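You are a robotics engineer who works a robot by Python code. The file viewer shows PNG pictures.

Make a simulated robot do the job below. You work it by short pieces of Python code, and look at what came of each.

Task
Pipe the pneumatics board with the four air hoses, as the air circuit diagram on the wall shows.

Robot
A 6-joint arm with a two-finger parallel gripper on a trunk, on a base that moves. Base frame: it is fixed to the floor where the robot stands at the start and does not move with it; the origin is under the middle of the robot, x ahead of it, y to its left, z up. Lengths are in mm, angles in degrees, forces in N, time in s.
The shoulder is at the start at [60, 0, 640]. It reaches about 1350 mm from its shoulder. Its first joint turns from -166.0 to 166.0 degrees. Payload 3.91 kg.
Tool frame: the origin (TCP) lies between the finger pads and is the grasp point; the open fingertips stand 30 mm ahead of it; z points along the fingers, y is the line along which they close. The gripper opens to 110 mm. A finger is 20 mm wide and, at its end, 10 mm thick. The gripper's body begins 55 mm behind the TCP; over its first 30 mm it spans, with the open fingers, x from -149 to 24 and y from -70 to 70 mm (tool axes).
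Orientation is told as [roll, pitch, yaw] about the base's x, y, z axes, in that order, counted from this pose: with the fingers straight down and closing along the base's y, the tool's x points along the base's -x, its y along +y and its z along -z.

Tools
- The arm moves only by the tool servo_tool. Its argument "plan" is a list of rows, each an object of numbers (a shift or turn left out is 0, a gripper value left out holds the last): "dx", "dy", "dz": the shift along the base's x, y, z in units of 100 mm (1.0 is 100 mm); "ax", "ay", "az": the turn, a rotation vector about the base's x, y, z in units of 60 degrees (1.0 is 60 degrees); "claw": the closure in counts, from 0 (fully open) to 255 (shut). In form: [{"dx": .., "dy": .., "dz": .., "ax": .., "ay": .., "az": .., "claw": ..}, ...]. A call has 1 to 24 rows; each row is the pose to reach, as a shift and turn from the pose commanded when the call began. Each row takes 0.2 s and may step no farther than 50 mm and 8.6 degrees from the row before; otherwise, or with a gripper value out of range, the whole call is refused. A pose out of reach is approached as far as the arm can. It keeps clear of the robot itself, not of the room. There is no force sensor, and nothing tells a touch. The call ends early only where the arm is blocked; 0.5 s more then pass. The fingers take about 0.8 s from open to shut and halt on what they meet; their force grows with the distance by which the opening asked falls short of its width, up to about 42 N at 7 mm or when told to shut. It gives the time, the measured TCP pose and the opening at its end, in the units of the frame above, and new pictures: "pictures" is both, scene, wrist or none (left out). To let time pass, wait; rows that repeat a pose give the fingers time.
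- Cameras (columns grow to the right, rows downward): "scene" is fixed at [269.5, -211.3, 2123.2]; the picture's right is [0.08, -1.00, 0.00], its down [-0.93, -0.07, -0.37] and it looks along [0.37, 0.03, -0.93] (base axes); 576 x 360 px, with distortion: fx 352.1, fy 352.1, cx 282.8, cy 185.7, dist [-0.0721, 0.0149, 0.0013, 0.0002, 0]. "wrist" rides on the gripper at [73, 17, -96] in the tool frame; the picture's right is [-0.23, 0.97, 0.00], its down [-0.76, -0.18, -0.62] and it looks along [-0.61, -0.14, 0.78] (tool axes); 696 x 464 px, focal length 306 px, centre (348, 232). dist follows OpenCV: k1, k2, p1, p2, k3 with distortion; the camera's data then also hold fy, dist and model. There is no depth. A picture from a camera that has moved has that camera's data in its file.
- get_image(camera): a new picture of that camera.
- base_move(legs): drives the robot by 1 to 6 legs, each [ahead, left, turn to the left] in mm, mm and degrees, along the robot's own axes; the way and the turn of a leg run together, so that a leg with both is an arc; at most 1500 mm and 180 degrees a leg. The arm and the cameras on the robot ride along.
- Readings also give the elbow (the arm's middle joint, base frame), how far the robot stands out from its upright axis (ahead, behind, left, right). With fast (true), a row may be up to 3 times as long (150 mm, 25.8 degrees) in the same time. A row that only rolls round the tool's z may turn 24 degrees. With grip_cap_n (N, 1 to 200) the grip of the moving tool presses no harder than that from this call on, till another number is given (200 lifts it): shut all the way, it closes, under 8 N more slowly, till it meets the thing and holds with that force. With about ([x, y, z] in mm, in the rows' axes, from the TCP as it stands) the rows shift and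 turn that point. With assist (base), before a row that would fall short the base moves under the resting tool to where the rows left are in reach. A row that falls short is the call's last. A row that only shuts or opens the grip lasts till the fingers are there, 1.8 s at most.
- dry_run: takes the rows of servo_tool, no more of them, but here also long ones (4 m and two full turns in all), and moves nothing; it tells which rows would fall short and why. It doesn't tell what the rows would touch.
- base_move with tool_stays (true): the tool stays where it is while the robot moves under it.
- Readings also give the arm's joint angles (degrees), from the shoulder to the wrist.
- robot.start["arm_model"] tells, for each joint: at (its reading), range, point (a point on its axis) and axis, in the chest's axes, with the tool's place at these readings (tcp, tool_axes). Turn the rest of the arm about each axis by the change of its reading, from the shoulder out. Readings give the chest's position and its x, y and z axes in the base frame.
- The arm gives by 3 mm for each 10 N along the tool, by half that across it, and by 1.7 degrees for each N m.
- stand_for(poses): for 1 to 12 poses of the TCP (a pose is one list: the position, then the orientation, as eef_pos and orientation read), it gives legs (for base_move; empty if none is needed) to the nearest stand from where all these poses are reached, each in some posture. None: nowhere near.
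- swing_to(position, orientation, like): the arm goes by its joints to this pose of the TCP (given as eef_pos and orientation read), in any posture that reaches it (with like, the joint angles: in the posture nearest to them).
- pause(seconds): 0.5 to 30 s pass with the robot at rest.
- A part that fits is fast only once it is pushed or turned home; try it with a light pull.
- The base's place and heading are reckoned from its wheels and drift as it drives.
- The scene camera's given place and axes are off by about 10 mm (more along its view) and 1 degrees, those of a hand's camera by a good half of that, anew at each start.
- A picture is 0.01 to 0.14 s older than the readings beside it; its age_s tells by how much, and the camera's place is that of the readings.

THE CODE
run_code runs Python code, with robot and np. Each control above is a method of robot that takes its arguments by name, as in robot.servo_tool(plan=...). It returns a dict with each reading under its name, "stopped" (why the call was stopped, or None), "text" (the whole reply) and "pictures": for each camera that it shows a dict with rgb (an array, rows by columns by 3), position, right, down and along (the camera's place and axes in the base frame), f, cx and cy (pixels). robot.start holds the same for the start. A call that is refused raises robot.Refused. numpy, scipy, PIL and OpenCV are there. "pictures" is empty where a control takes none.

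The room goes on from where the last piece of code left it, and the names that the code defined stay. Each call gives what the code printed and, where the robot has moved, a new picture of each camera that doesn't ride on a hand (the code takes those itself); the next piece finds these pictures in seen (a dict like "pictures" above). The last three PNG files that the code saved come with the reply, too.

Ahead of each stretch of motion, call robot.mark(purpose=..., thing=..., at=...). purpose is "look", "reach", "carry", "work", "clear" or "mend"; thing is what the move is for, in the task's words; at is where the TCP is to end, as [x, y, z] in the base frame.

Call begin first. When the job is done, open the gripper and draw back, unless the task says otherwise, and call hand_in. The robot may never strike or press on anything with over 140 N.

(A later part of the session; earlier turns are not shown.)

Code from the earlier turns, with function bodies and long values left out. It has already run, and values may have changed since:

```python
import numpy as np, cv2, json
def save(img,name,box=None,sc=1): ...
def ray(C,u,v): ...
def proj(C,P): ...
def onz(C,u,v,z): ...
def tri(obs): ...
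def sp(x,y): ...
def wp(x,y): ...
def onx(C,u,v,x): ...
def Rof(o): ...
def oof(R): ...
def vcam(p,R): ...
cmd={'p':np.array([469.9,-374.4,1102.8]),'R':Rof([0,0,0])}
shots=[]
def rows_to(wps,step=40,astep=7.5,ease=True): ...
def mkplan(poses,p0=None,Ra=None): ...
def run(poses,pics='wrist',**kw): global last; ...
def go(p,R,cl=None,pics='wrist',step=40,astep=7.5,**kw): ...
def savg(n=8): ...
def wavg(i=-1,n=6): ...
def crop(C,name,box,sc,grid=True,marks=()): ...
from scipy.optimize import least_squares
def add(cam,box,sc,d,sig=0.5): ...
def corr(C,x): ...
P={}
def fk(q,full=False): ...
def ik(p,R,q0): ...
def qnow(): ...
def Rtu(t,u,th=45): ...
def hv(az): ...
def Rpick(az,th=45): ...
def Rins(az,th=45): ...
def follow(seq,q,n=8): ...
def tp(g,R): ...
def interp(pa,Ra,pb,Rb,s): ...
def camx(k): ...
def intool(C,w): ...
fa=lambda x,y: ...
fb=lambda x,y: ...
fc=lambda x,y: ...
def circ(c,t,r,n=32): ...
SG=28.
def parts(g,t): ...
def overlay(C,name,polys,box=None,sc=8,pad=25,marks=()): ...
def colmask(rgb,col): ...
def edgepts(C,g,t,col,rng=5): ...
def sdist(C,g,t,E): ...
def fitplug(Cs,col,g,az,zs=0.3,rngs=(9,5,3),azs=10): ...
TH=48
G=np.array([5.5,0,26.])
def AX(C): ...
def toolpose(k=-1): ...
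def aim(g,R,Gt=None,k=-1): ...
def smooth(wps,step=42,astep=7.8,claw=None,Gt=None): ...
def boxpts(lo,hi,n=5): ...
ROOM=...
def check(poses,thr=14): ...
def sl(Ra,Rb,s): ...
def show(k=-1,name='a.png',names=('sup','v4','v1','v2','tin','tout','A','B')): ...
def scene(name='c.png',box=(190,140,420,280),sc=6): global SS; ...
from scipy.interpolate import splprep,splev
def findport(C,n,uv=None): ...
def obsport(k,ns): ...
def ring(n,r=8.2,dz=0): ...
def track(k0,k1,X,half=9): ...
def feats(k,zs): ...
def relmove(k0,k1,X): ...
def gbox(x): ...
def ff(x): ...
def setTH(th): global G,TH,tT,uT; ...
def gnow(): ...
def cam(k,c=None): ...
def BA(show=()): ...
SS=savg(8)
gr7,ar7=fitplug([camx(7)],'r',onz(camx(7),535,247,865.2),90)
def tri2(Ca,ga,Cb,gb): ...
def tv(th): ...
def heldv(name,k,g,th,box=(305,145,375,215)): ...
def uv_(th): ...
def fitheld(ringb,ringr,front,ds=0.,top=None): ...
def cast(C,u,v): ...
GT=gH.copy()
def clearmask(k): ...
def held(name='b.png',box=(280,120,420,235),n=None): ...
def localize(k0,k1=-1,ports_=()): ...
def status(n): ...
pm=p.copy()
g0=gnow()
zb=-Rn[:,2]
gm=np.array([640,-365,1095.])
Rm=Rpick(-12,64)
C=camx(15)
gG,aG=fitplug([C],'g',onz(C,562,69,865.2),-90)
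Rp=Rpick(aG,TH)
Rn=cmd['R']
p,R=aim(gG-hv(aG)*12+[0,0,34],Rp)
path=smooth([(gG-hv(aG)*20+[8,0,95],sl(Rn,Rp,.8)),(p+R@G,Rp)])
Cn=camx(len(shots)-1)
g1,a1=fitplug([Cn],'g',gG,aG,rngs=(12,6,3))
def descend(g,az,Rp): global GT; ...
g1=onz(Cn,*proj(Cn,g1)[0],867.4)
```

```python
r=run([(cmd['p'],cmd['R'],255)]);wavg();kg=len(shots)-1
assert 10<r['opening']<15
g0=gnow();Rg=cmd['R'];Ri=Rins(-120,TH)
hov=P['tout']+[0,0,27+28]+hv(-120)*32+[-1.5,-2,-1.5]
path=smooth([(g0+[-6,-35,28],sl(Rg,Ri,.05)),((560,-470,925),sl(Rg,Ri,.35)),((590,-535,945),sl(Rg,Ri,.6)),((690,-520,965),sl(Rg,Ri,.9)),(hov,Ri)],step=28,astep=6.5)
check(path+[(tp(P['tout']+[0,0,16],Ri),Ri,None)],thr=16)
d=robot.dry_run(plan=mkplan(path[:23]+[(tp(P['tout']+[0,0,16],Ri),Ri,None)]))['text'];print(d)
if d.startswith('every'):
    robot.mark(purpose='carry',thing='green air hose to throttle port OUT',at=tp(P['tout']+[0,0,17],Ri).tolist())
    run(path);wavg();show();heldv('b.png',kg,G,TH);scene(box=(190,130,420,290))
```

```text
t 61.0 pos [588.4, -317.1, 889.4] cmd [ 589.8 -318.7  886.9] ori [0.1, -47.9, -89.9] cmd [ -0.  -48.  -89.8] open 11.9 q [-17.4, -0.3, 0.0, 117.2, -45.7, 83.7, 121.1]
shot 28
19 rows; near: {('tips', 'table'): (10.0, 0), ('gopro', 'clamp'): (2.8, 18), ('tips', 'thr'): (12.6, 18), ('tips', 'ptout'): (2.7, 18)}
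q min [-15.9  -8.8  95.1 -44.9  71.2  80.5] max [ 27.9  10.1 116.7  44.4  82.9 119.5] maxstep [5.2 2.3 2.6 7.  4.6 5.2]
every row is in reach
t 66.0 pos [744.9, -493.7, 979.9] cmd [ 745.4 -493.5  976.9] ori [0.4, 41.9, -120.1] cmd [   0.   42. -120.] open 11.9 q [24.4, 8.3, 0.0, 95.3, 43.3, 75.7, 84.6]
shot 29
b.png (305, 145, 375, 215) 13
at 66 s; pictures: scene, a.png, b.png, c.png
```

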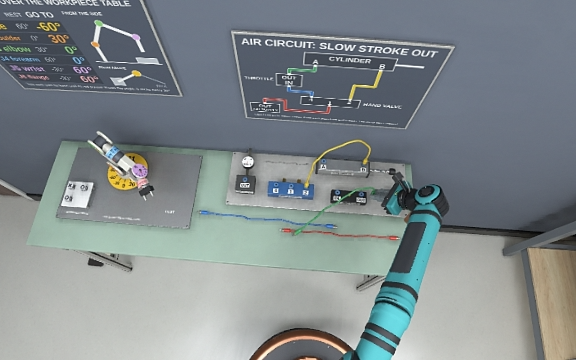

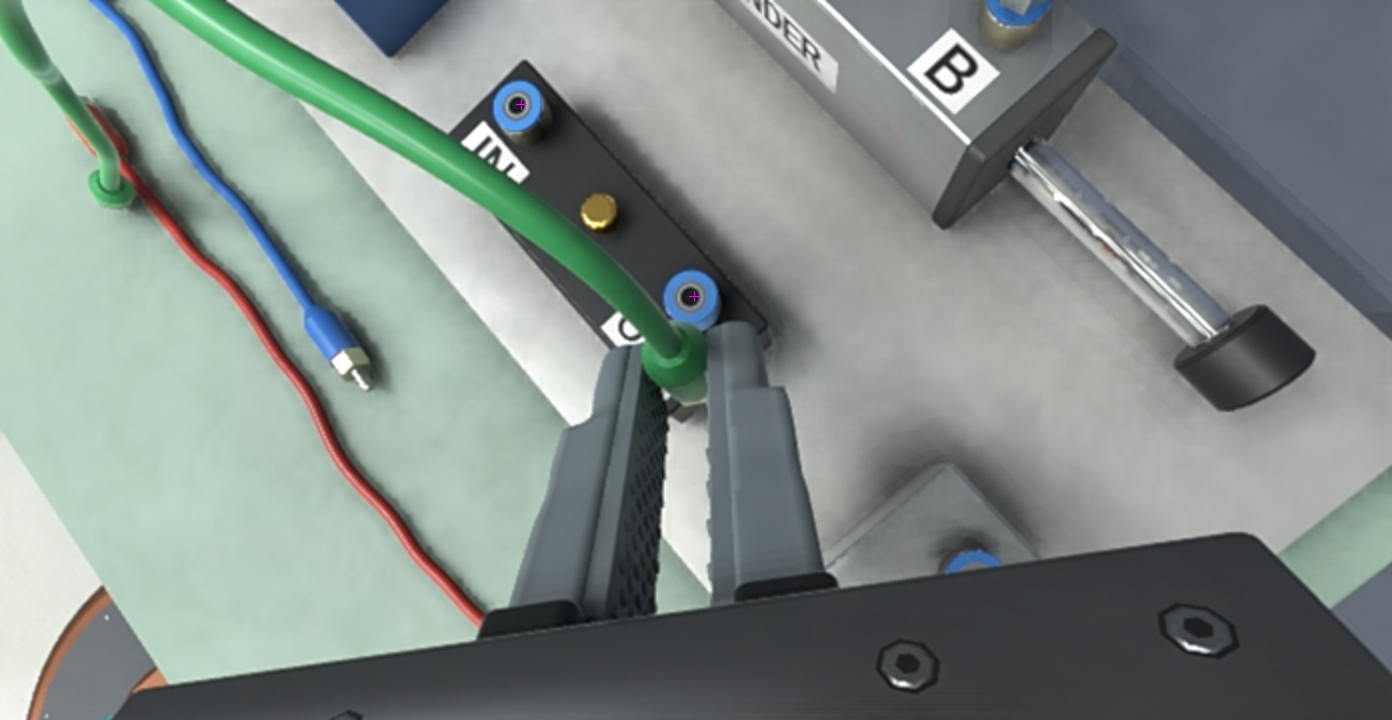

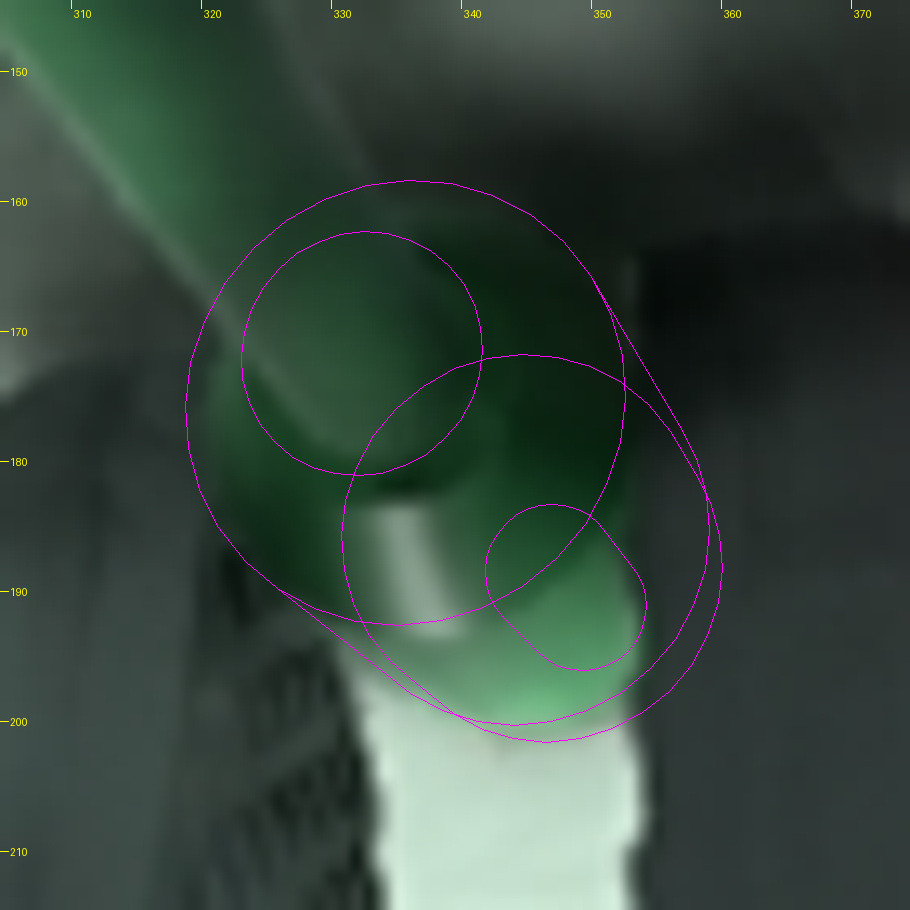

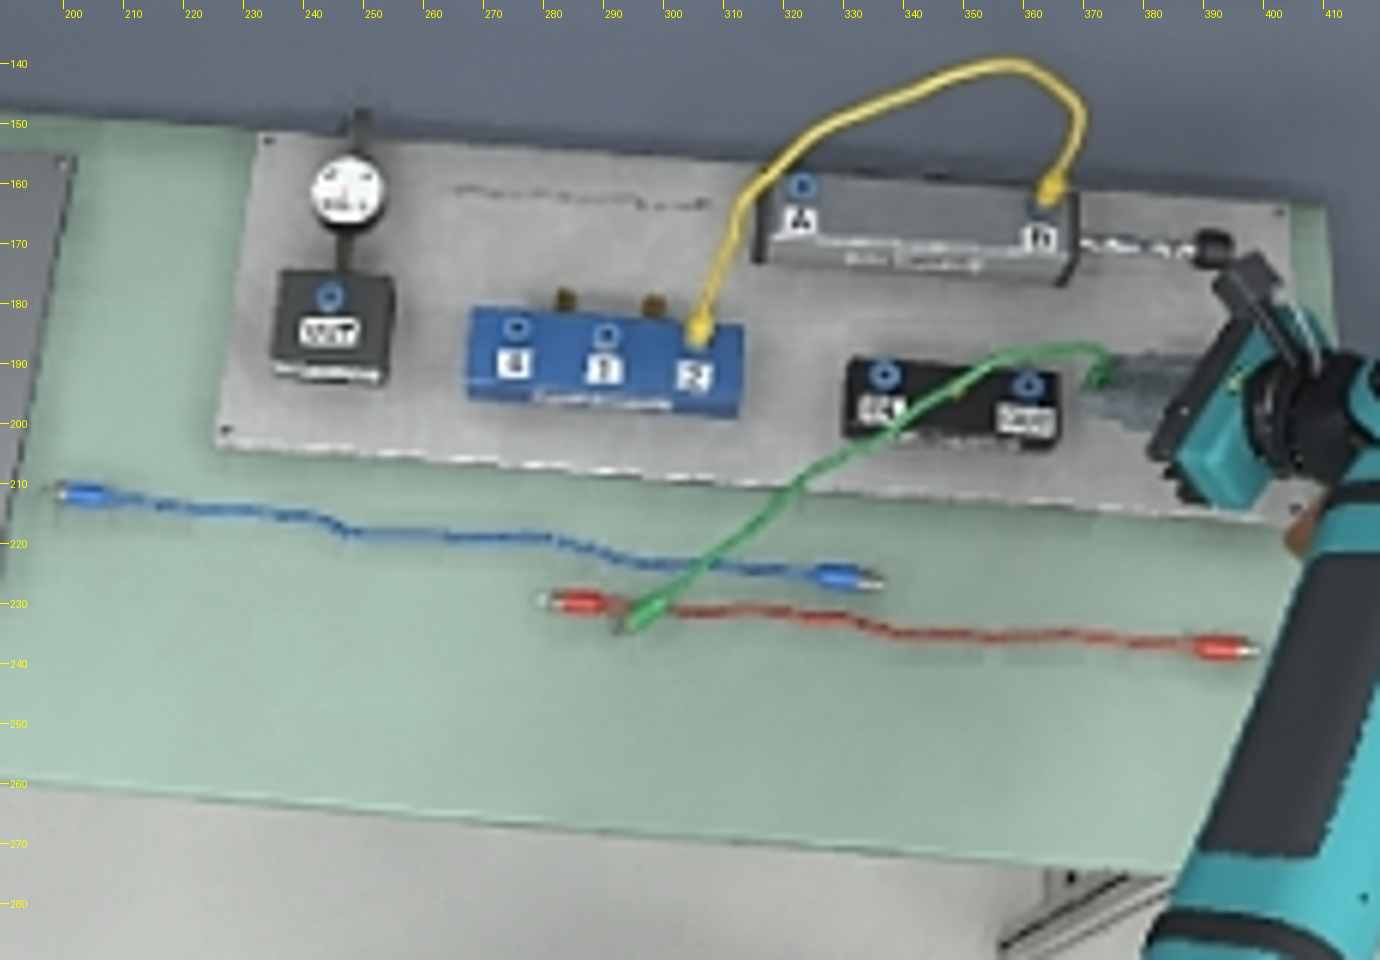

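```python
k=len(shots)-1;kref=k
obsport(k,['tout','tin']);add(k,(0,0),2,dict(knob=(598,211)),.8)
BA(show=['tout','tin'])
heldv('b.png',k,G,TH)
for a in(-130,-138,-145):
    R=Rins(a,TH);check([(tp(P['tout']+[0,0,16],R),R,None)],thr=25)
```

```text
tout pred [346.9 147.7] found [344.62, 147.95] dia mm [6.  6.2]
tin pred [260.4  51.8] found [258.03, 52.22] dia mm [5.8 6. ]
tin [ 772.  -357.1  907.9] +- [0.7 0.6 0.8] [(1, 0.2), ('S', 0.1), (2, 0.1), (8, 0.0), (29, 0.1)]
tout [ 773.6 -445.1  907.9] +- [0.8 0.8 0.8] [(1, 0.1), ('S', 0.1), (19, 0.0), (29, 0.0)]
rms 0.53 W [3.45, 0.36, 6.86, -0.11, -0.48, -0.16] B [1.68, -0.58, 0.13] last [0.59, -0.05, 0.0, 0.01, 0.06, 0.04]
b.png (305, 145, 375, 215) 13
1 rows; near: {('gopro', 'board'): (22.4, 0), ('gopro', 'clamp'): (22.6, 0), ('tips', 'thr'): (12.7, 0), ('tips', 'ptout'): (2.7, 0)}
q min [ 21.1   7.6 100.9  45.   64.   90.9] max [ 21.1   7.6 100.9  45.   64.   90.9] maxstep 
1 rows; near: {('tips', 'thr'): (12.7, 0), ('tips', 'ptout'): (2.7, 0)}
q min [ 20.3   5.7 103.2  44.6  57.8  97.3] max [ 20.3   5.7 103.2  44.6  57.8  97.3] maxstep 
1 rows; near: {('tips', 'thr'): (12.7, 0), ('tips', 'ptout'): (2.7, 0)}
q min [ 19.4   4.1 105.   43.6  52.4 103.6] max [ 19.4   4.1 105.   43.6  52.4 103.6] maxstep
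at 66 s; pictures: b.png
```

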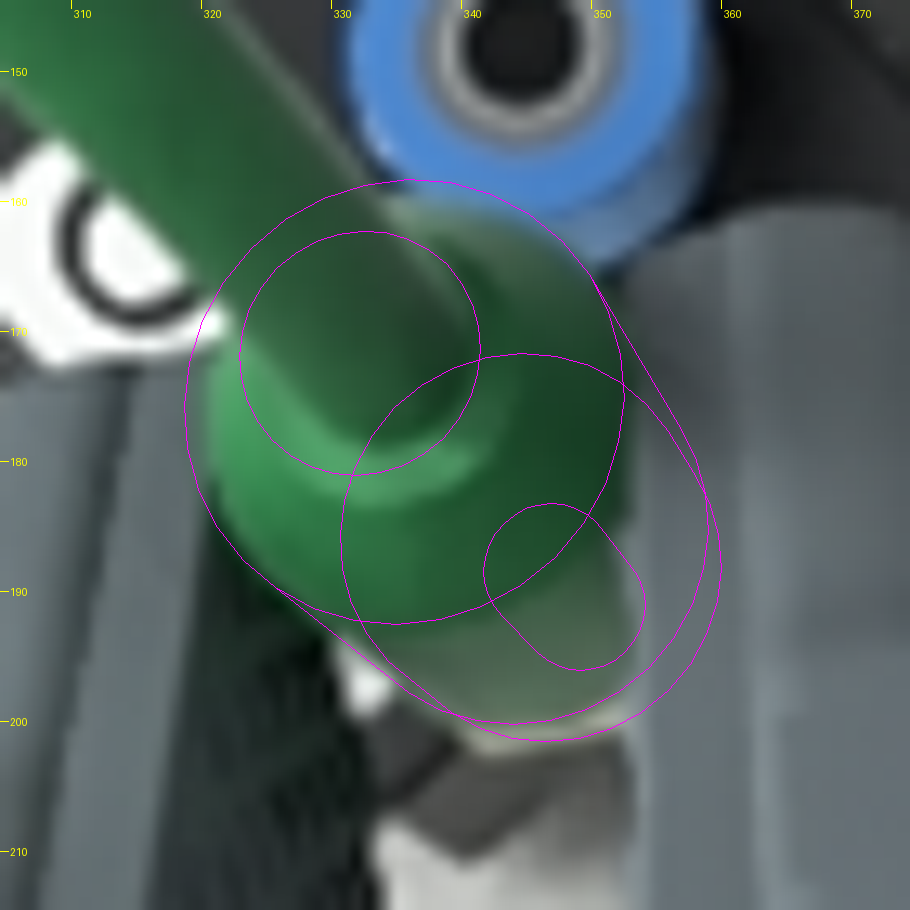

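```python
gH,thH=fitheld(183.6,344,200.3,ds=3.5)
heldv('a.png',k,gH,thH)
GT=gH.copy();thH-=0.4;tT=tv(thH);Ri=Rins(-134,thH)     # GT is 28 mm from the tip
p,R=aim(P['tout']+[0,0,28+6],Ri,GT)
path=smooth([(p+R@G+[0,0,8]+hv(-130)*4,R),(p+R@G,R)],step=16,astep=5);check(path+[(p+[0,0,-17],R,None)])
run(path);wavg();status('tout');localize(kref,ports_=['tin']);status('tout');held(n='tout');show(name='c.png')
```

```text
held du,th,dy [-0.2, 49.64, 0.01]
a.png (305, 145, 375, 215) 13
6 rows; near: {('tips', 'ptout'): (5.6, 5)}
q min [20.5  5.9 95.8 42.4 61.3 86.2] max [ 23.9   8.4 101.6  43.4  74.2  97. ] maxstep [1.1 1.1 1.4 0.6 3.8 3.8]
t 67.5 pos [754.9, -461.5, 959.8] cmd [ 756.4 -460.8  959.7] ori [0.3, 40.9, -134.0] cmd [   0.    40.8 -134. ] open 11.9 q [20.5, 5.5, 0.0, 100.5, 42.5, 62.4, 96.8]
shot 30
G rel port: cam [-2.3 -0.8 32.7] eef [-1.8  0.1 32.4] cmd [-2.4 -0.4 32.2] axis [0.003, -0.002, -1.0]
tin pred [231.8 106. ] found [230.87, 109.81] dia mm [5.7 5.8]
localize 38 pts, median 0.19 shift [0.45, -2.06, -0.42, -0.05, 0.03, 0.08]
G rel port: cam [-0.3 -0.1 33.1] eef [-1.8  0.1 32.4] cmd [-2.4 -0.4 32.2] axis [0.002, -0.003, -1.0]
b.png (280, 120, 420, 235) 8
at 68 s; pictures: scene, a.png, b.png, c.png
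```

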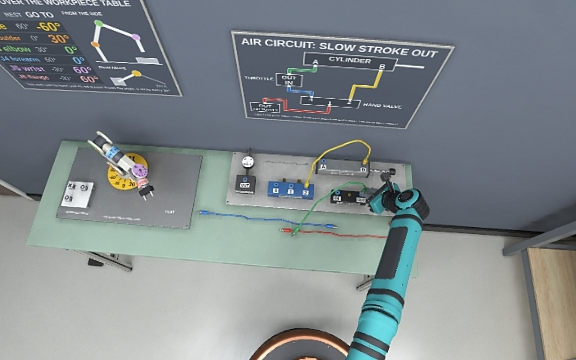

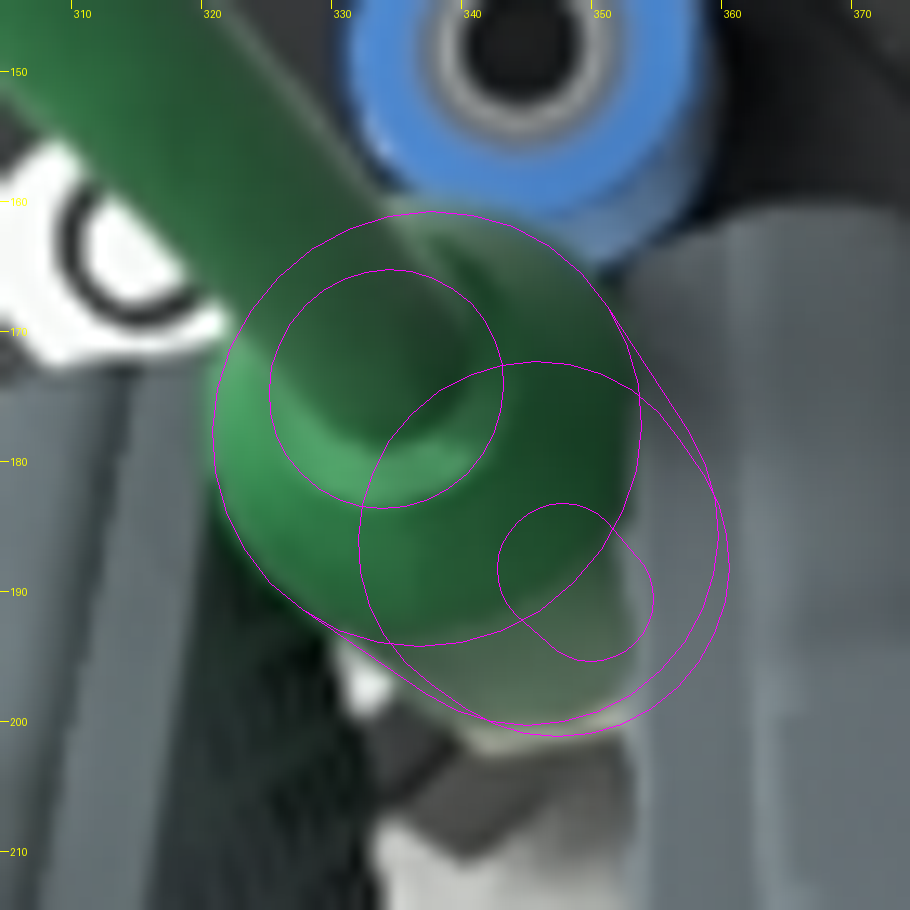

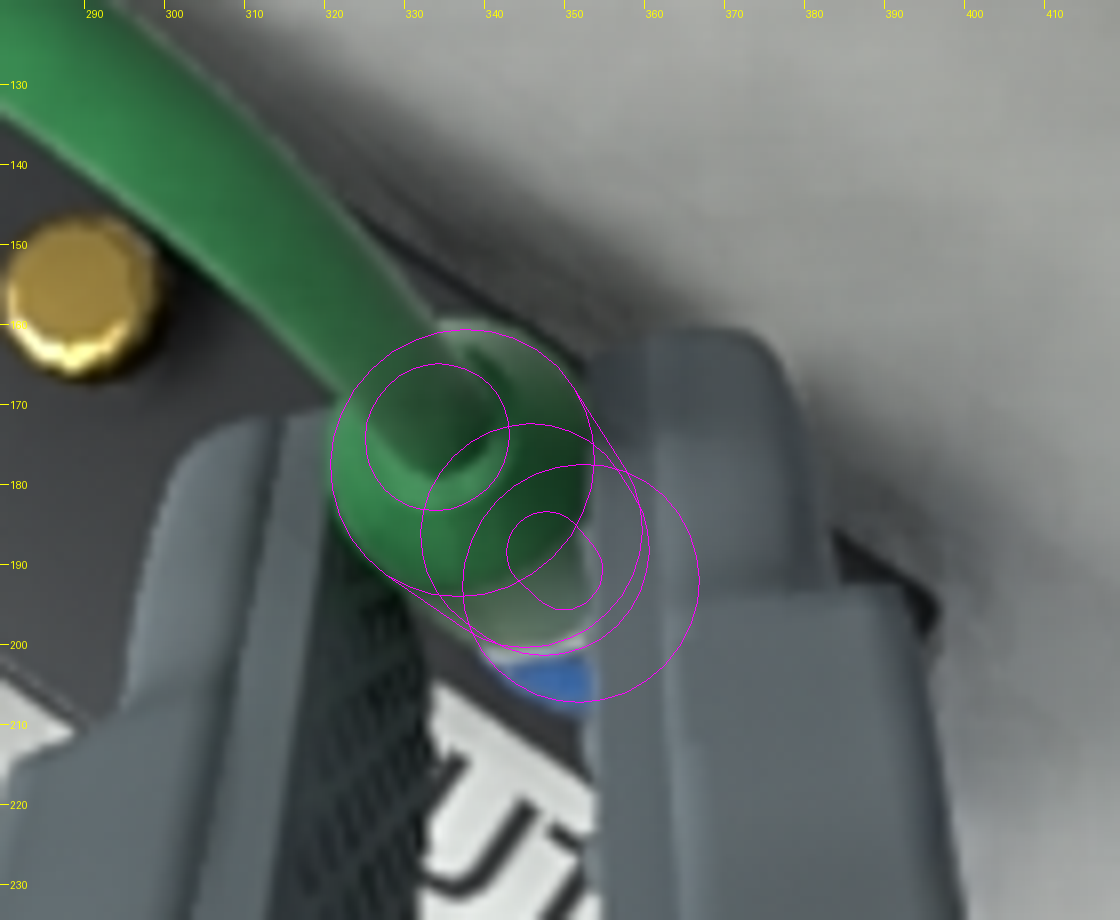

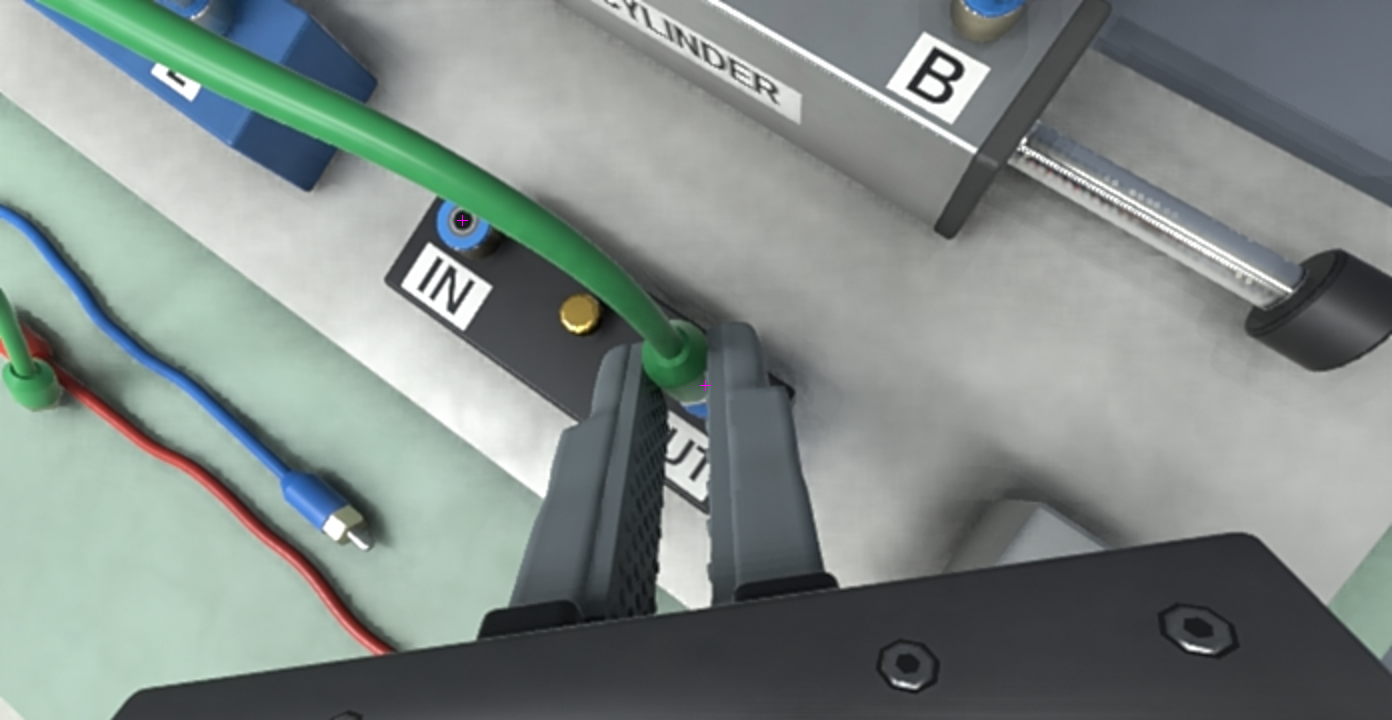

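```python
def autoX(k):
    C=camx(k);g=cv2.cvtColor(shots[k]['rgb'],cv2.COLOR_RGB2GRAY);F=cv2.goodFeaturesToTrack(g,30,0.04,12,mask=clearmask(k),blockSize=5)[:,0]
    return [x for x in (cast(C,*u) for u in F) if x is not None]
def gz(n):
    p,R=toolpose();w=shots[-1];return ((p+R@GT)[2]+(w['tcp']+w['R']@GT)[2])/2-P[n][2]
def plug_in(n,what):
    global pm
    pm,R=aim(P[n]+[0,0,28],Ri,GT);at=lambda h:(pm+[0,0,h-28],R,None)
    run([at(h) for h in (31,28,25,22,19.5)]);wavg();status(n);k1=len(shots)-1;h1=gz(n);held('a.png',n=n)
    if h1>26.3: print('tip not in?',h1);return False
    robot.mark(purpose='work',thing=what,at=at(18)[0].tolist())
    run([at(h) for h in (16,12.5,9.5)]);wavg();status(n);d=relmove(k1,k1+1,autoX(k1));h=9.5
    for i in range(3):
        h-=2;run([at(h)]);wavg();k=len(shots)-1;d=relmove(k-1,k,autoX(k-1))
        if abs(d[2])<0.4:break
    else: print('still moving');return False
    status(n);held('b.png',n=n);hh=np.mean([gz(n)]);print('home at',hh)
    run([at(x) for x in (h+6,hh,hh+3)]);wavg();d=relmove(k,k+1,autoX(k));status(n)
    cmd['home']=at(hh)[0];return abs(d[2])<0.7
print(plug_in('tout','green plug, push home in throttle port OUT'))
scene(box=(190,130,420,290))
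```

```text
t 68.9 pos [757.5, -460.7, 951.2] cmd [ 756.8 -460.7  946.1] ori [0.5, 41.3, -133.9] cmd [   0.    40.8 -134. ] open 11.9 q [20.5, 5.7, 0.0, 101.5, 43.4, 61.3, 95.7]
shot 31
G rel port: cam [-0.9 -0.  23. ] eef [ 0.9  0.9 23.9] cmd [-2.  -0.2 18.6] axis [0.01, 0.002, -1.0]
a.png (280, 120, 420, 235) 8
t 69.7 pos [755.5, -461.5, 946.8] cmd [ 756.8 -460.7  936.1] ori [0.8, 41.8, -133.9] cmd [   0.    40.8 -134. ] open 11.9 q [20.6, 5.7, 0.0, 102.3, 44.3, 60.4, 94.7]
shot 32
G rel port: cam [-1.4  0.1 18. ] eef [-0.8  0.1 19.7] cmd [-2.  -0.2  8.6] axis [0.019, 0.003, -1.0]
31 32 G moved [-0.32, -0.08, -6.24] rot [0.56, 0.02, 0.17] res 2.84
t 70.0 pos [755.4, -461.6, 946.7] cmd [ 756.8 -460.7  934.1] ori [0.9, 42.1, -133.9] cmd [   0.    40.8 -134. ] open 11.9 q [20.7, 5.7, 0.0, 102.3, 44.5, 60.4, 94.5]
shot 33
32 33 G moved [0.01, -0.06, -0.07] rot [0.22, -0.01, -0.04] res 1.62
G rel port: cam [-0.3  0.6 17.6] eef [-0.8  0.1 19.7] cmd [-2.  -0.2  6.6] axis [0.023, 0.005, -1.0]
b.png (280, 120, 420, 235) 8
home at 18.644498286420685
t 70.9 pos [756.9, -460.6, 945.4] cmd [ 756.8 -460.7  948.2] ori [0.3, 40.9, -134.1] cmd [   0.    40.8 -134. ] open 11.9 q [20.4, 5.8, 0.0, 101.8, 43.1, 61.1, 95.8]
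shot 34
33 34 G moved [0.25, 0.11, 0.0] rot [-0.91, -0.31, -0.02] res 3.8
G rel port: cam [ 0.2  1.9 18.3] eef [ 0.2  0.9 18. ] cmd [-2.  -0.2 20.7] axis [0.002, -0.001, -1.0]
True
at 71 s; pictures: scene, a.png, b.png, c.png
```

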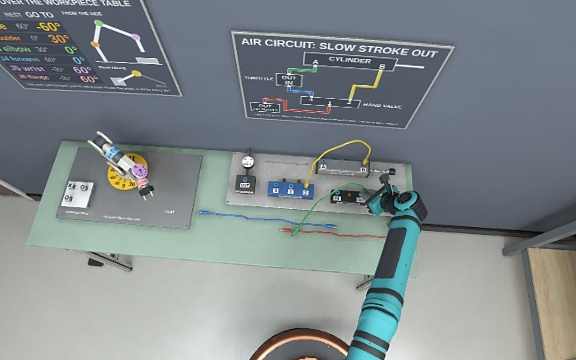

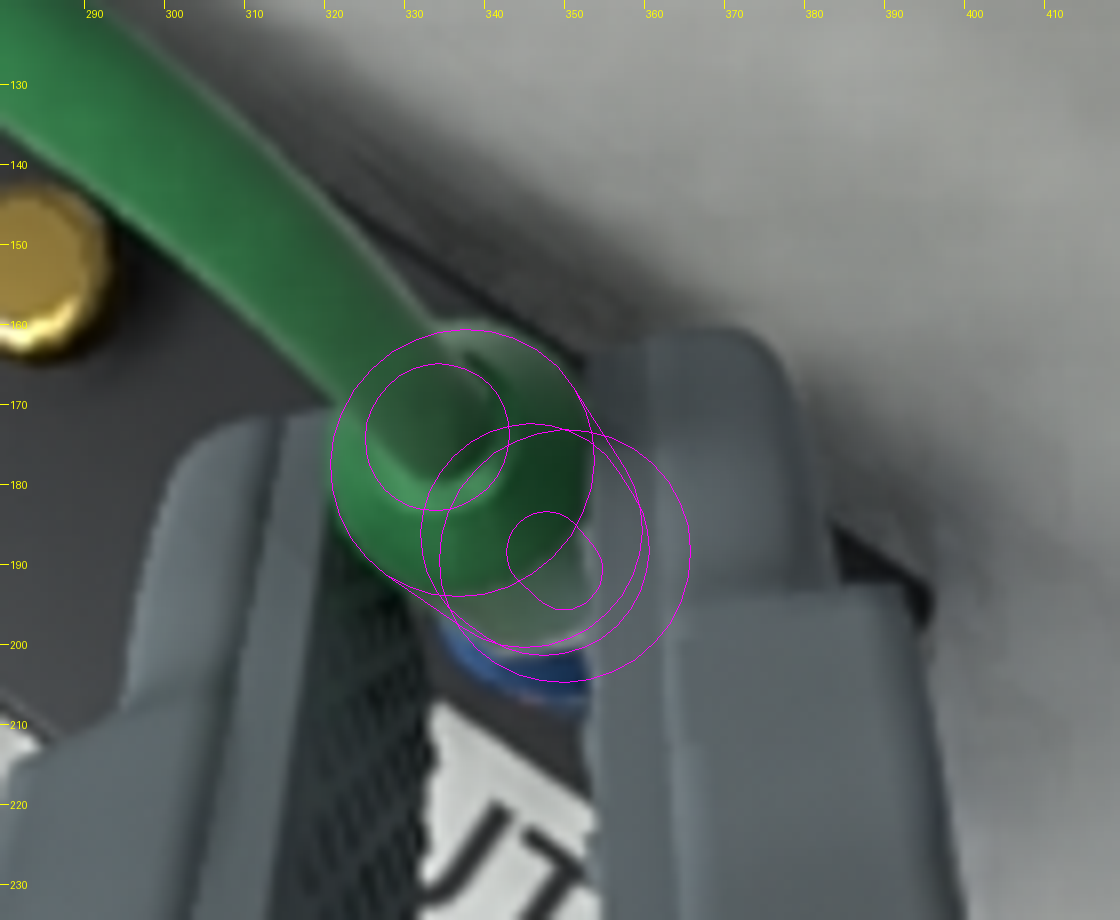

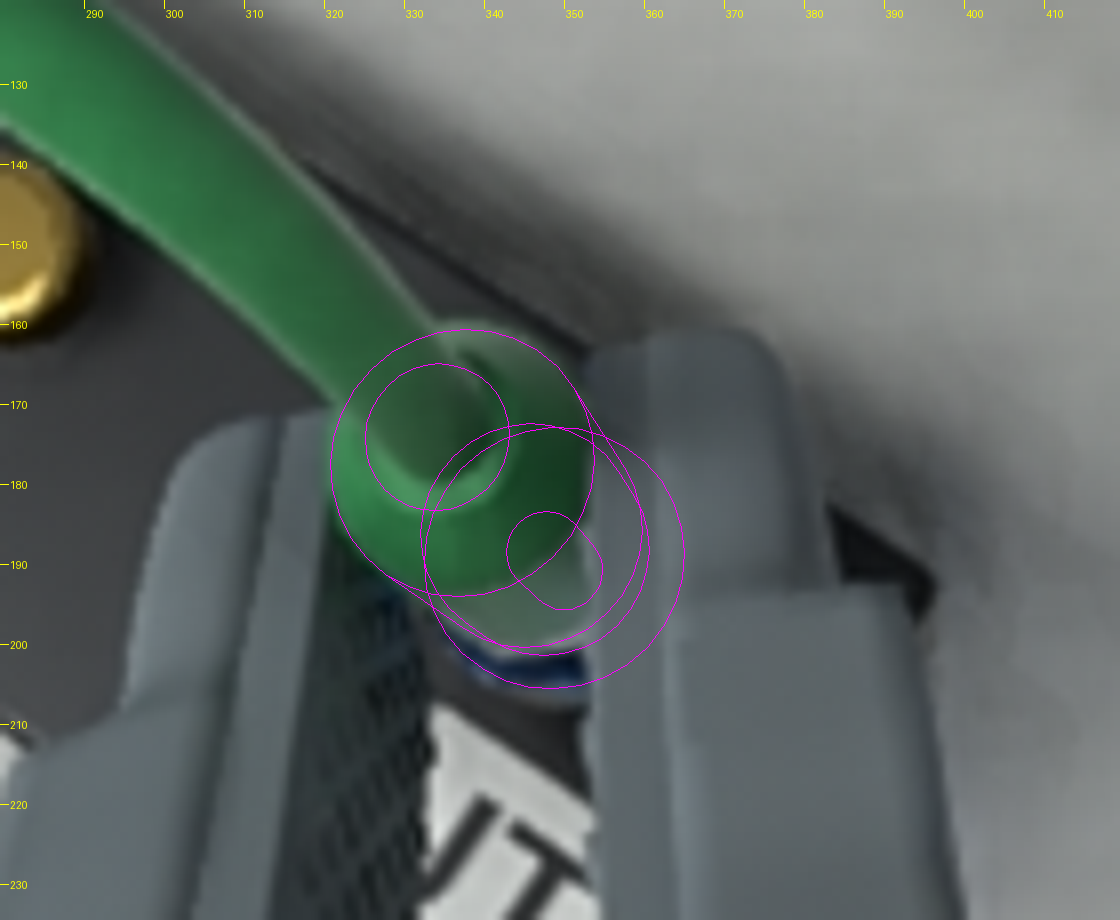

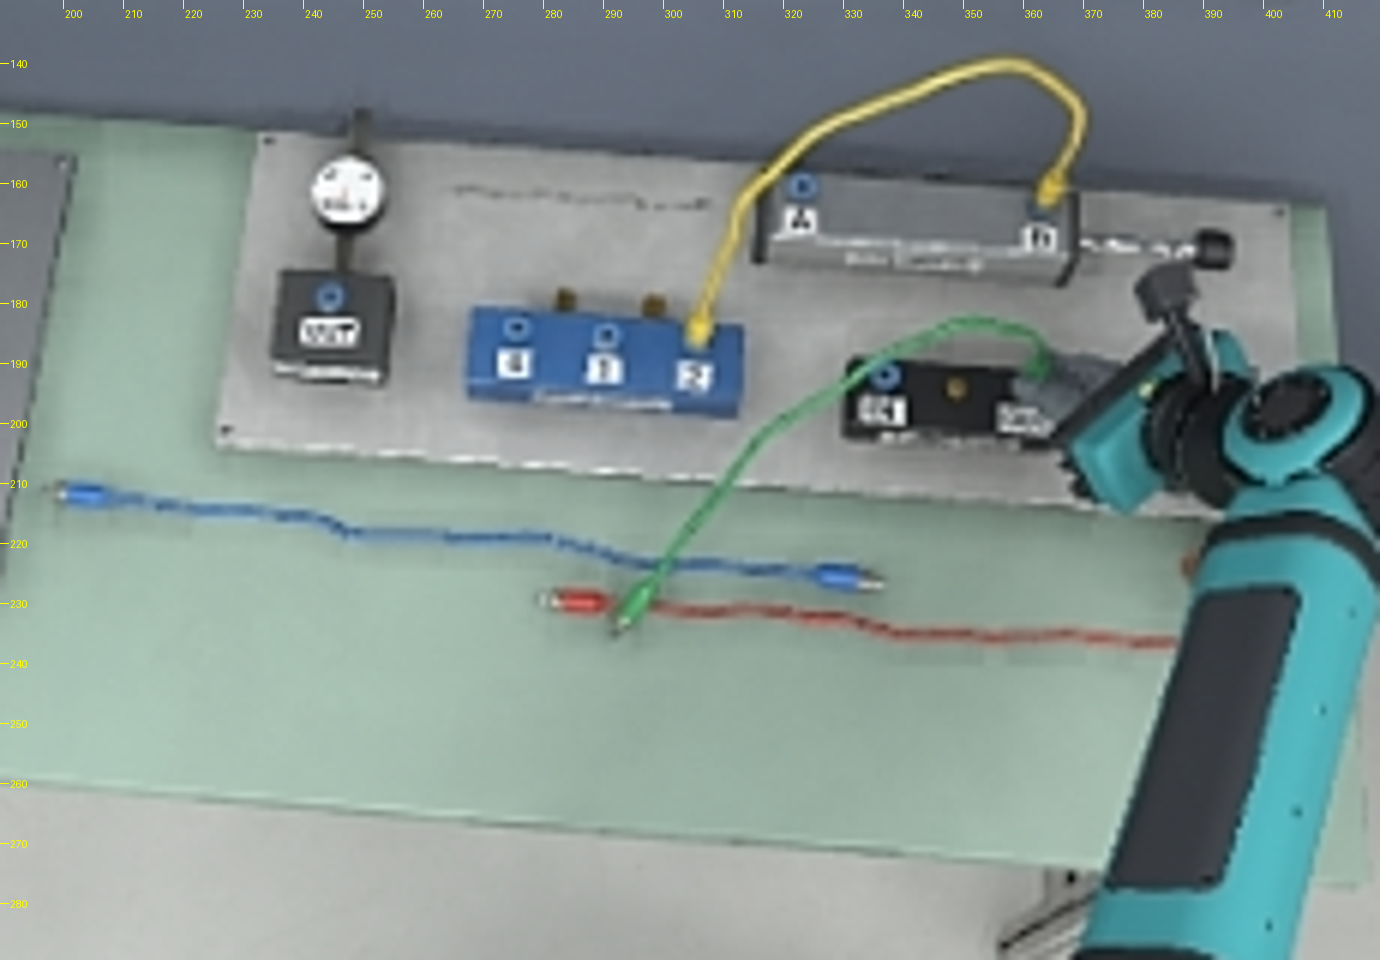

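```python
ROOM['plugtout']=(P['tout']-[7,7,0],P['tout']+[7,7,36])
k=len(shots)-1
crop(shots[30],'a.png',(0,130,90,240),9);crop(SS,'b.png',(280,215,315,245),28)
# yellow arch: shot 25 against the scene curve
sc_pts=np.array([(699,328),(718,275),(742,208),(775,172),(820,130),(880,105),(940,78),(1005,63),(1050,80),(1082,118),(1070,155),(1050,188)])/6+[190,130]-.5
tck,_=splprep(sc_pts.T,s=0);cur=np.array(splev(np.linspace(0,1,400),tck)).T
C=camx(25);YA=[]
for u,v in [(352,750),(372,630),(380,560),(430,480),(480,415),(560,383),(625,358),(705,368),(750,415),(795,470),(820,550),(835,620)]:
    o,r=ray(C,695-(u/2.2-.5),463-(120+v/2.2-.5));ds=np.arange(250,470,1.);X=o+np.outer(ds,r);U=proj(cam('S'),X);D=np.linalg.norm(U[:,None]-cur[None],axis=2).min(1)
    i=D.argmin();print((u,v),X[i],round(D[i],2));YA.append(X[i])
```

```text
(352, 750) [ 793.4 -248.5 1006.8] 0.04
(372, 630) [ 805.3 -254.1 1037.9] 0.04
(380, 560) [ 805.3 -258.4 1059.9] 0.08
(430, 480) [ 817.7 -275.1 1082.8] 0.08
(480, 415) [ 829.7 -294.6 1104.1] 0.13
(560, 383) [ 846.  -328.6 1112. ] 0.12
(625, 358) [ 863.  -361.8 1119.2] 0.15
(705, 368) [ 875.3 -404.3 1107.1] 0.11
(750, 415) [ 884.1 -426.5 1077.4] 0.15
(795, 470) [ 843.3 -431.6 1048.3] 0.01
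(820, 550) [ 889.2 -452.1  998.4] 0.05
(835, 620) [ 904.7 -457.7  957. ] 0.03
at 71 s; pictures: a.png, b.png
```

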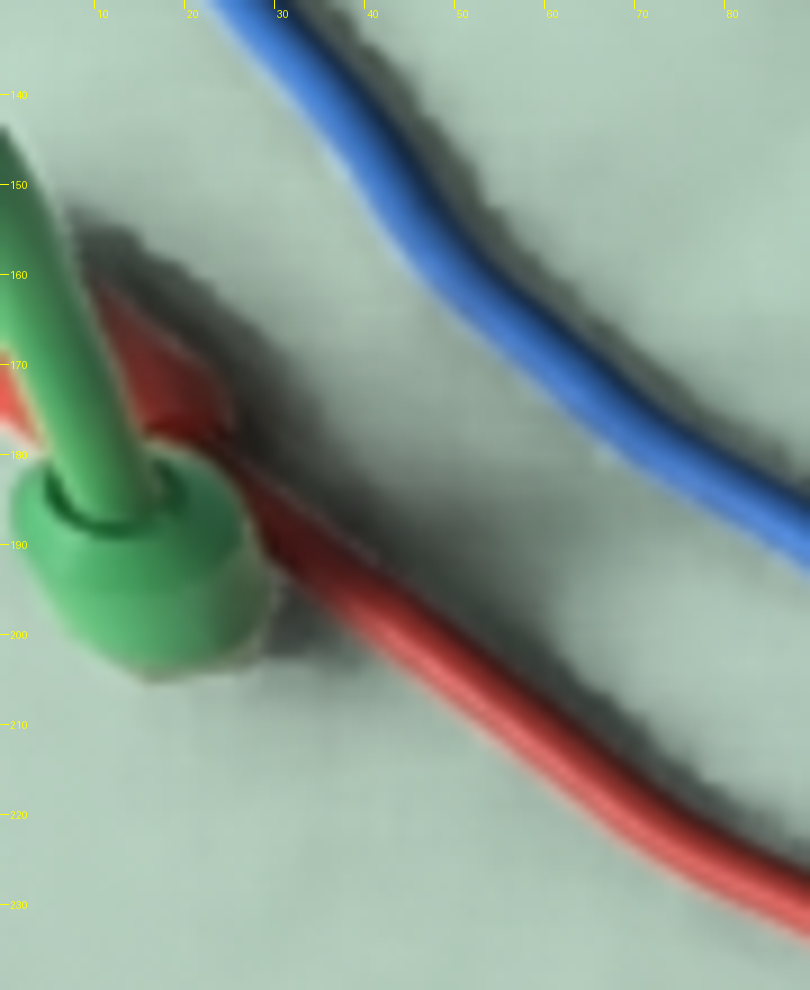

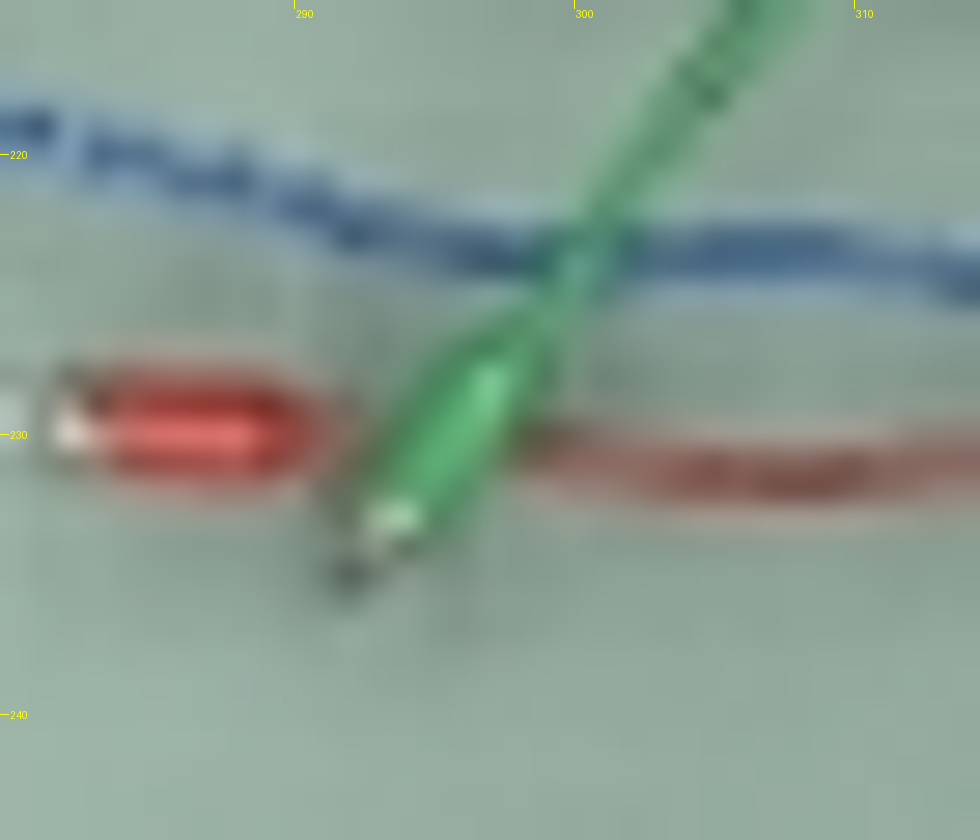

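```python
def t3(az,pit): return hv(az)*np.cos(np.radians(pit))+np.array([0,0,-np.sin(np.radians(pit))])
def u3(az,pit): return hv(az)*np.sin(np.radians(pit))+np.array([0,0,np.cos(np.radians(pit))])
def fitpts(obs,x0):
    f=lambda x:np.concatenate([(proj(C,x[:3]+t3(x[3],x[4])*(SG-s))[0]-u)/sg for C,s,u,sg in obs])
    s=least_squares(f,x0);print('pose',s.x,'res',np.round(s.fun,1),'tip',s.x[:3]+t3(*s.x[3:])*SG);return s.x
c2=lambda box,sc,x,y:np.array([box[0]+x/sc-.5,box[1]+y/sc-.5])
cS=cam('S');dS=proj(cS,gr7+[0,0,1])[0]-c2((280,215),28,172,425);print('scene offset',dS)
xg=fitpts([(cS,1.5,c2((280,215),28,345,578)+dS,.5),(cS,44,c2((280,215),28,540,330)+dS,.7),(camx(30),43.8,c2((0,130),9,115,488),.7),(camx(30),17,c2((0,130),9,163,585),1.)],[610,-215,875,145,30])
overlay(camx(30),'a.png',parts(xg[:3],t3(*xg[3:])).values(),box=(0,130,90,240),sc=9)
setTH(50)
Rp=Rtu(t3(*xg[3:]),u3(*xg[3:]),TH);print(oof(Rp))
Rn=cmd['R'];g0=cmd['home']+Rn@G;zb=-Rn[:,2]
pre=xg[:3]-Rp[:,2]*60
path=smooth([(g0+zb*45,Rn),((690,-470,1040),Rpick(-95,-10)),((640,-350,1070),Rpick(0,15)),((620,-260,1030),Rpick(90,18)),(pre,Rp)],astep=8.3);check(path)
```

```text
scene offset [0.8 0. ]
pose [ 624.8 -220.9  878.6  142.    38.9] res [-0.3 -1.2 -0.9 -0.3  0.1  0.  -0.1  0.8] tip [ 607.6 -207.5  861. ]
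a.png (0, 130, 90, 240) 9
[ -0.  -11.1 142. ]
37 rows; near: {('tips', 'plugtout'): (2.9, 0)}
q min [  -7.3   -6.8   84.7    0.7   63.6 -136. ] max [ 22.8   5.8 100.5  42.6  91.4  95.9] maxstep [1.6 1.1 3.2 5.7 5.5 8.5]
at 71 s; pictures: a.png
```

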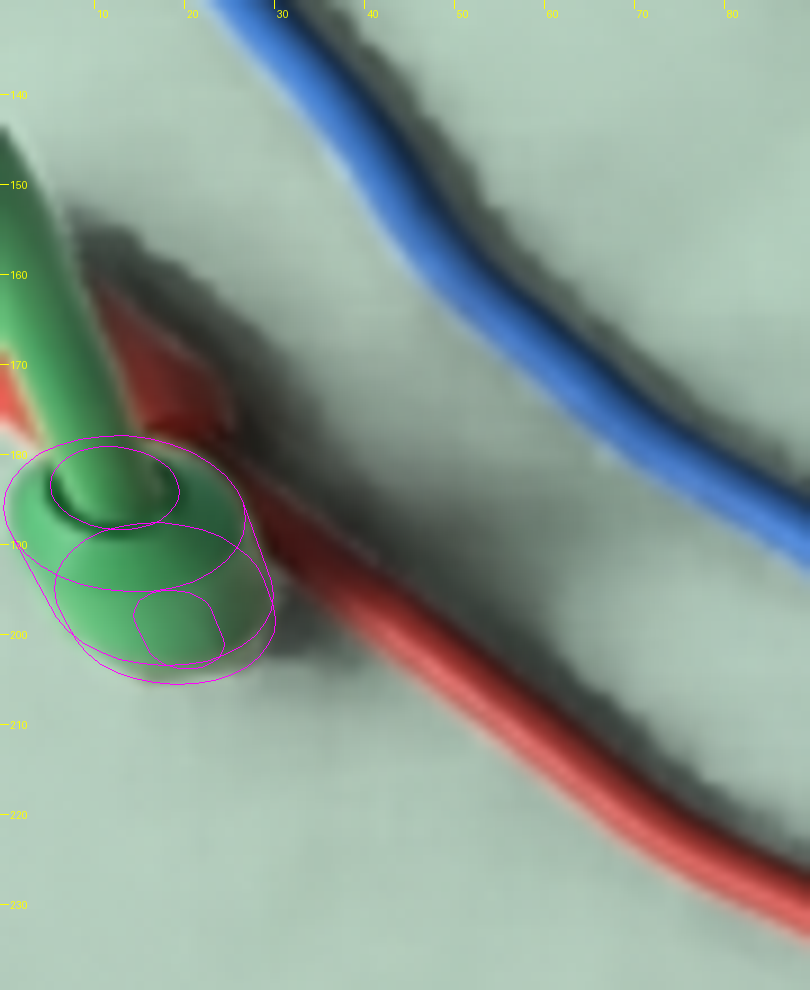

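```python
def release(what,back=45):
    robot.mark(purpose='clear',thing=what,at=(cmd['p']-cmd['R'][:,2]*back).tolist())
    run([(cmd['home'],cmd['R'],181)],pics='none')
release('green plug in throttle port OUT')
path=smooth([(g0+zb*45,Rn),((690,-470,1030),Rpick(-95,-10)),((640,-360,1050),Rpick(0,12)),((620,-265,1010),Rpick(85,14)),(pre,Rp)],astep=8.4);check(path)
run(path[:2],pics='none')
robot.mark(purpose='reach',thing='green air hose, loose plug',at=tp(xg[:3],Rp).tolist())
run(path[2:-8]);wavg();ka=len(shots)-1
overlay(camx(ka),'a.png',parts(xg[:3],t3(*xg[3:])).values(),sc=10,pad=25);show(name='b.png')
```

```text
t 71.7 pos [755.5, -461.4, 945.8] cmd [ 756.8 -460.7  945.2] ori [0.3, 40.8, -134.2] cmd [   0.    40.8 -134. ] open 31.9 q [20.4, 5.7, 0.0, 101.9, 43.0, 61.0, 95.8]
37 rows; near: {('tips', 'plugtout'): (0.4, 0)}
q min [  -7.3   -5.9   85.8    0.8   63.4 -136. ] max [ 22.8   5.7 100.6  42.7  90.4  95.8] maxstep [1.6 1.  3.1 5.7 5.3 8.1]
t 72.9 pos [729.1, -482.4, 988.7] cmd [ 731.6 -482.4  987.4] ori [0.8, 38.9, -131.0] cmd [   0.9   38.7 -130.8] open 31.9 q [22.9, 4.0, 0.0, 98.9, 39.8, 67.7, 95.6]
t 80.1 pos [618.3, -270.1, 1041.6] cmd [ 620.  -270.1 1040.1] ori [0.4, -13.8, 80.1] cmd [  0.1 -13.9  80.2] open 31.9 q [-1.4, -4.4, 0.0, 98.4, 13.6, 83.7, -80.2]
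shot 35
a.png (309, 73, 400, 146) 10
at 80 s; pictures: scene, a.png, b.png
```

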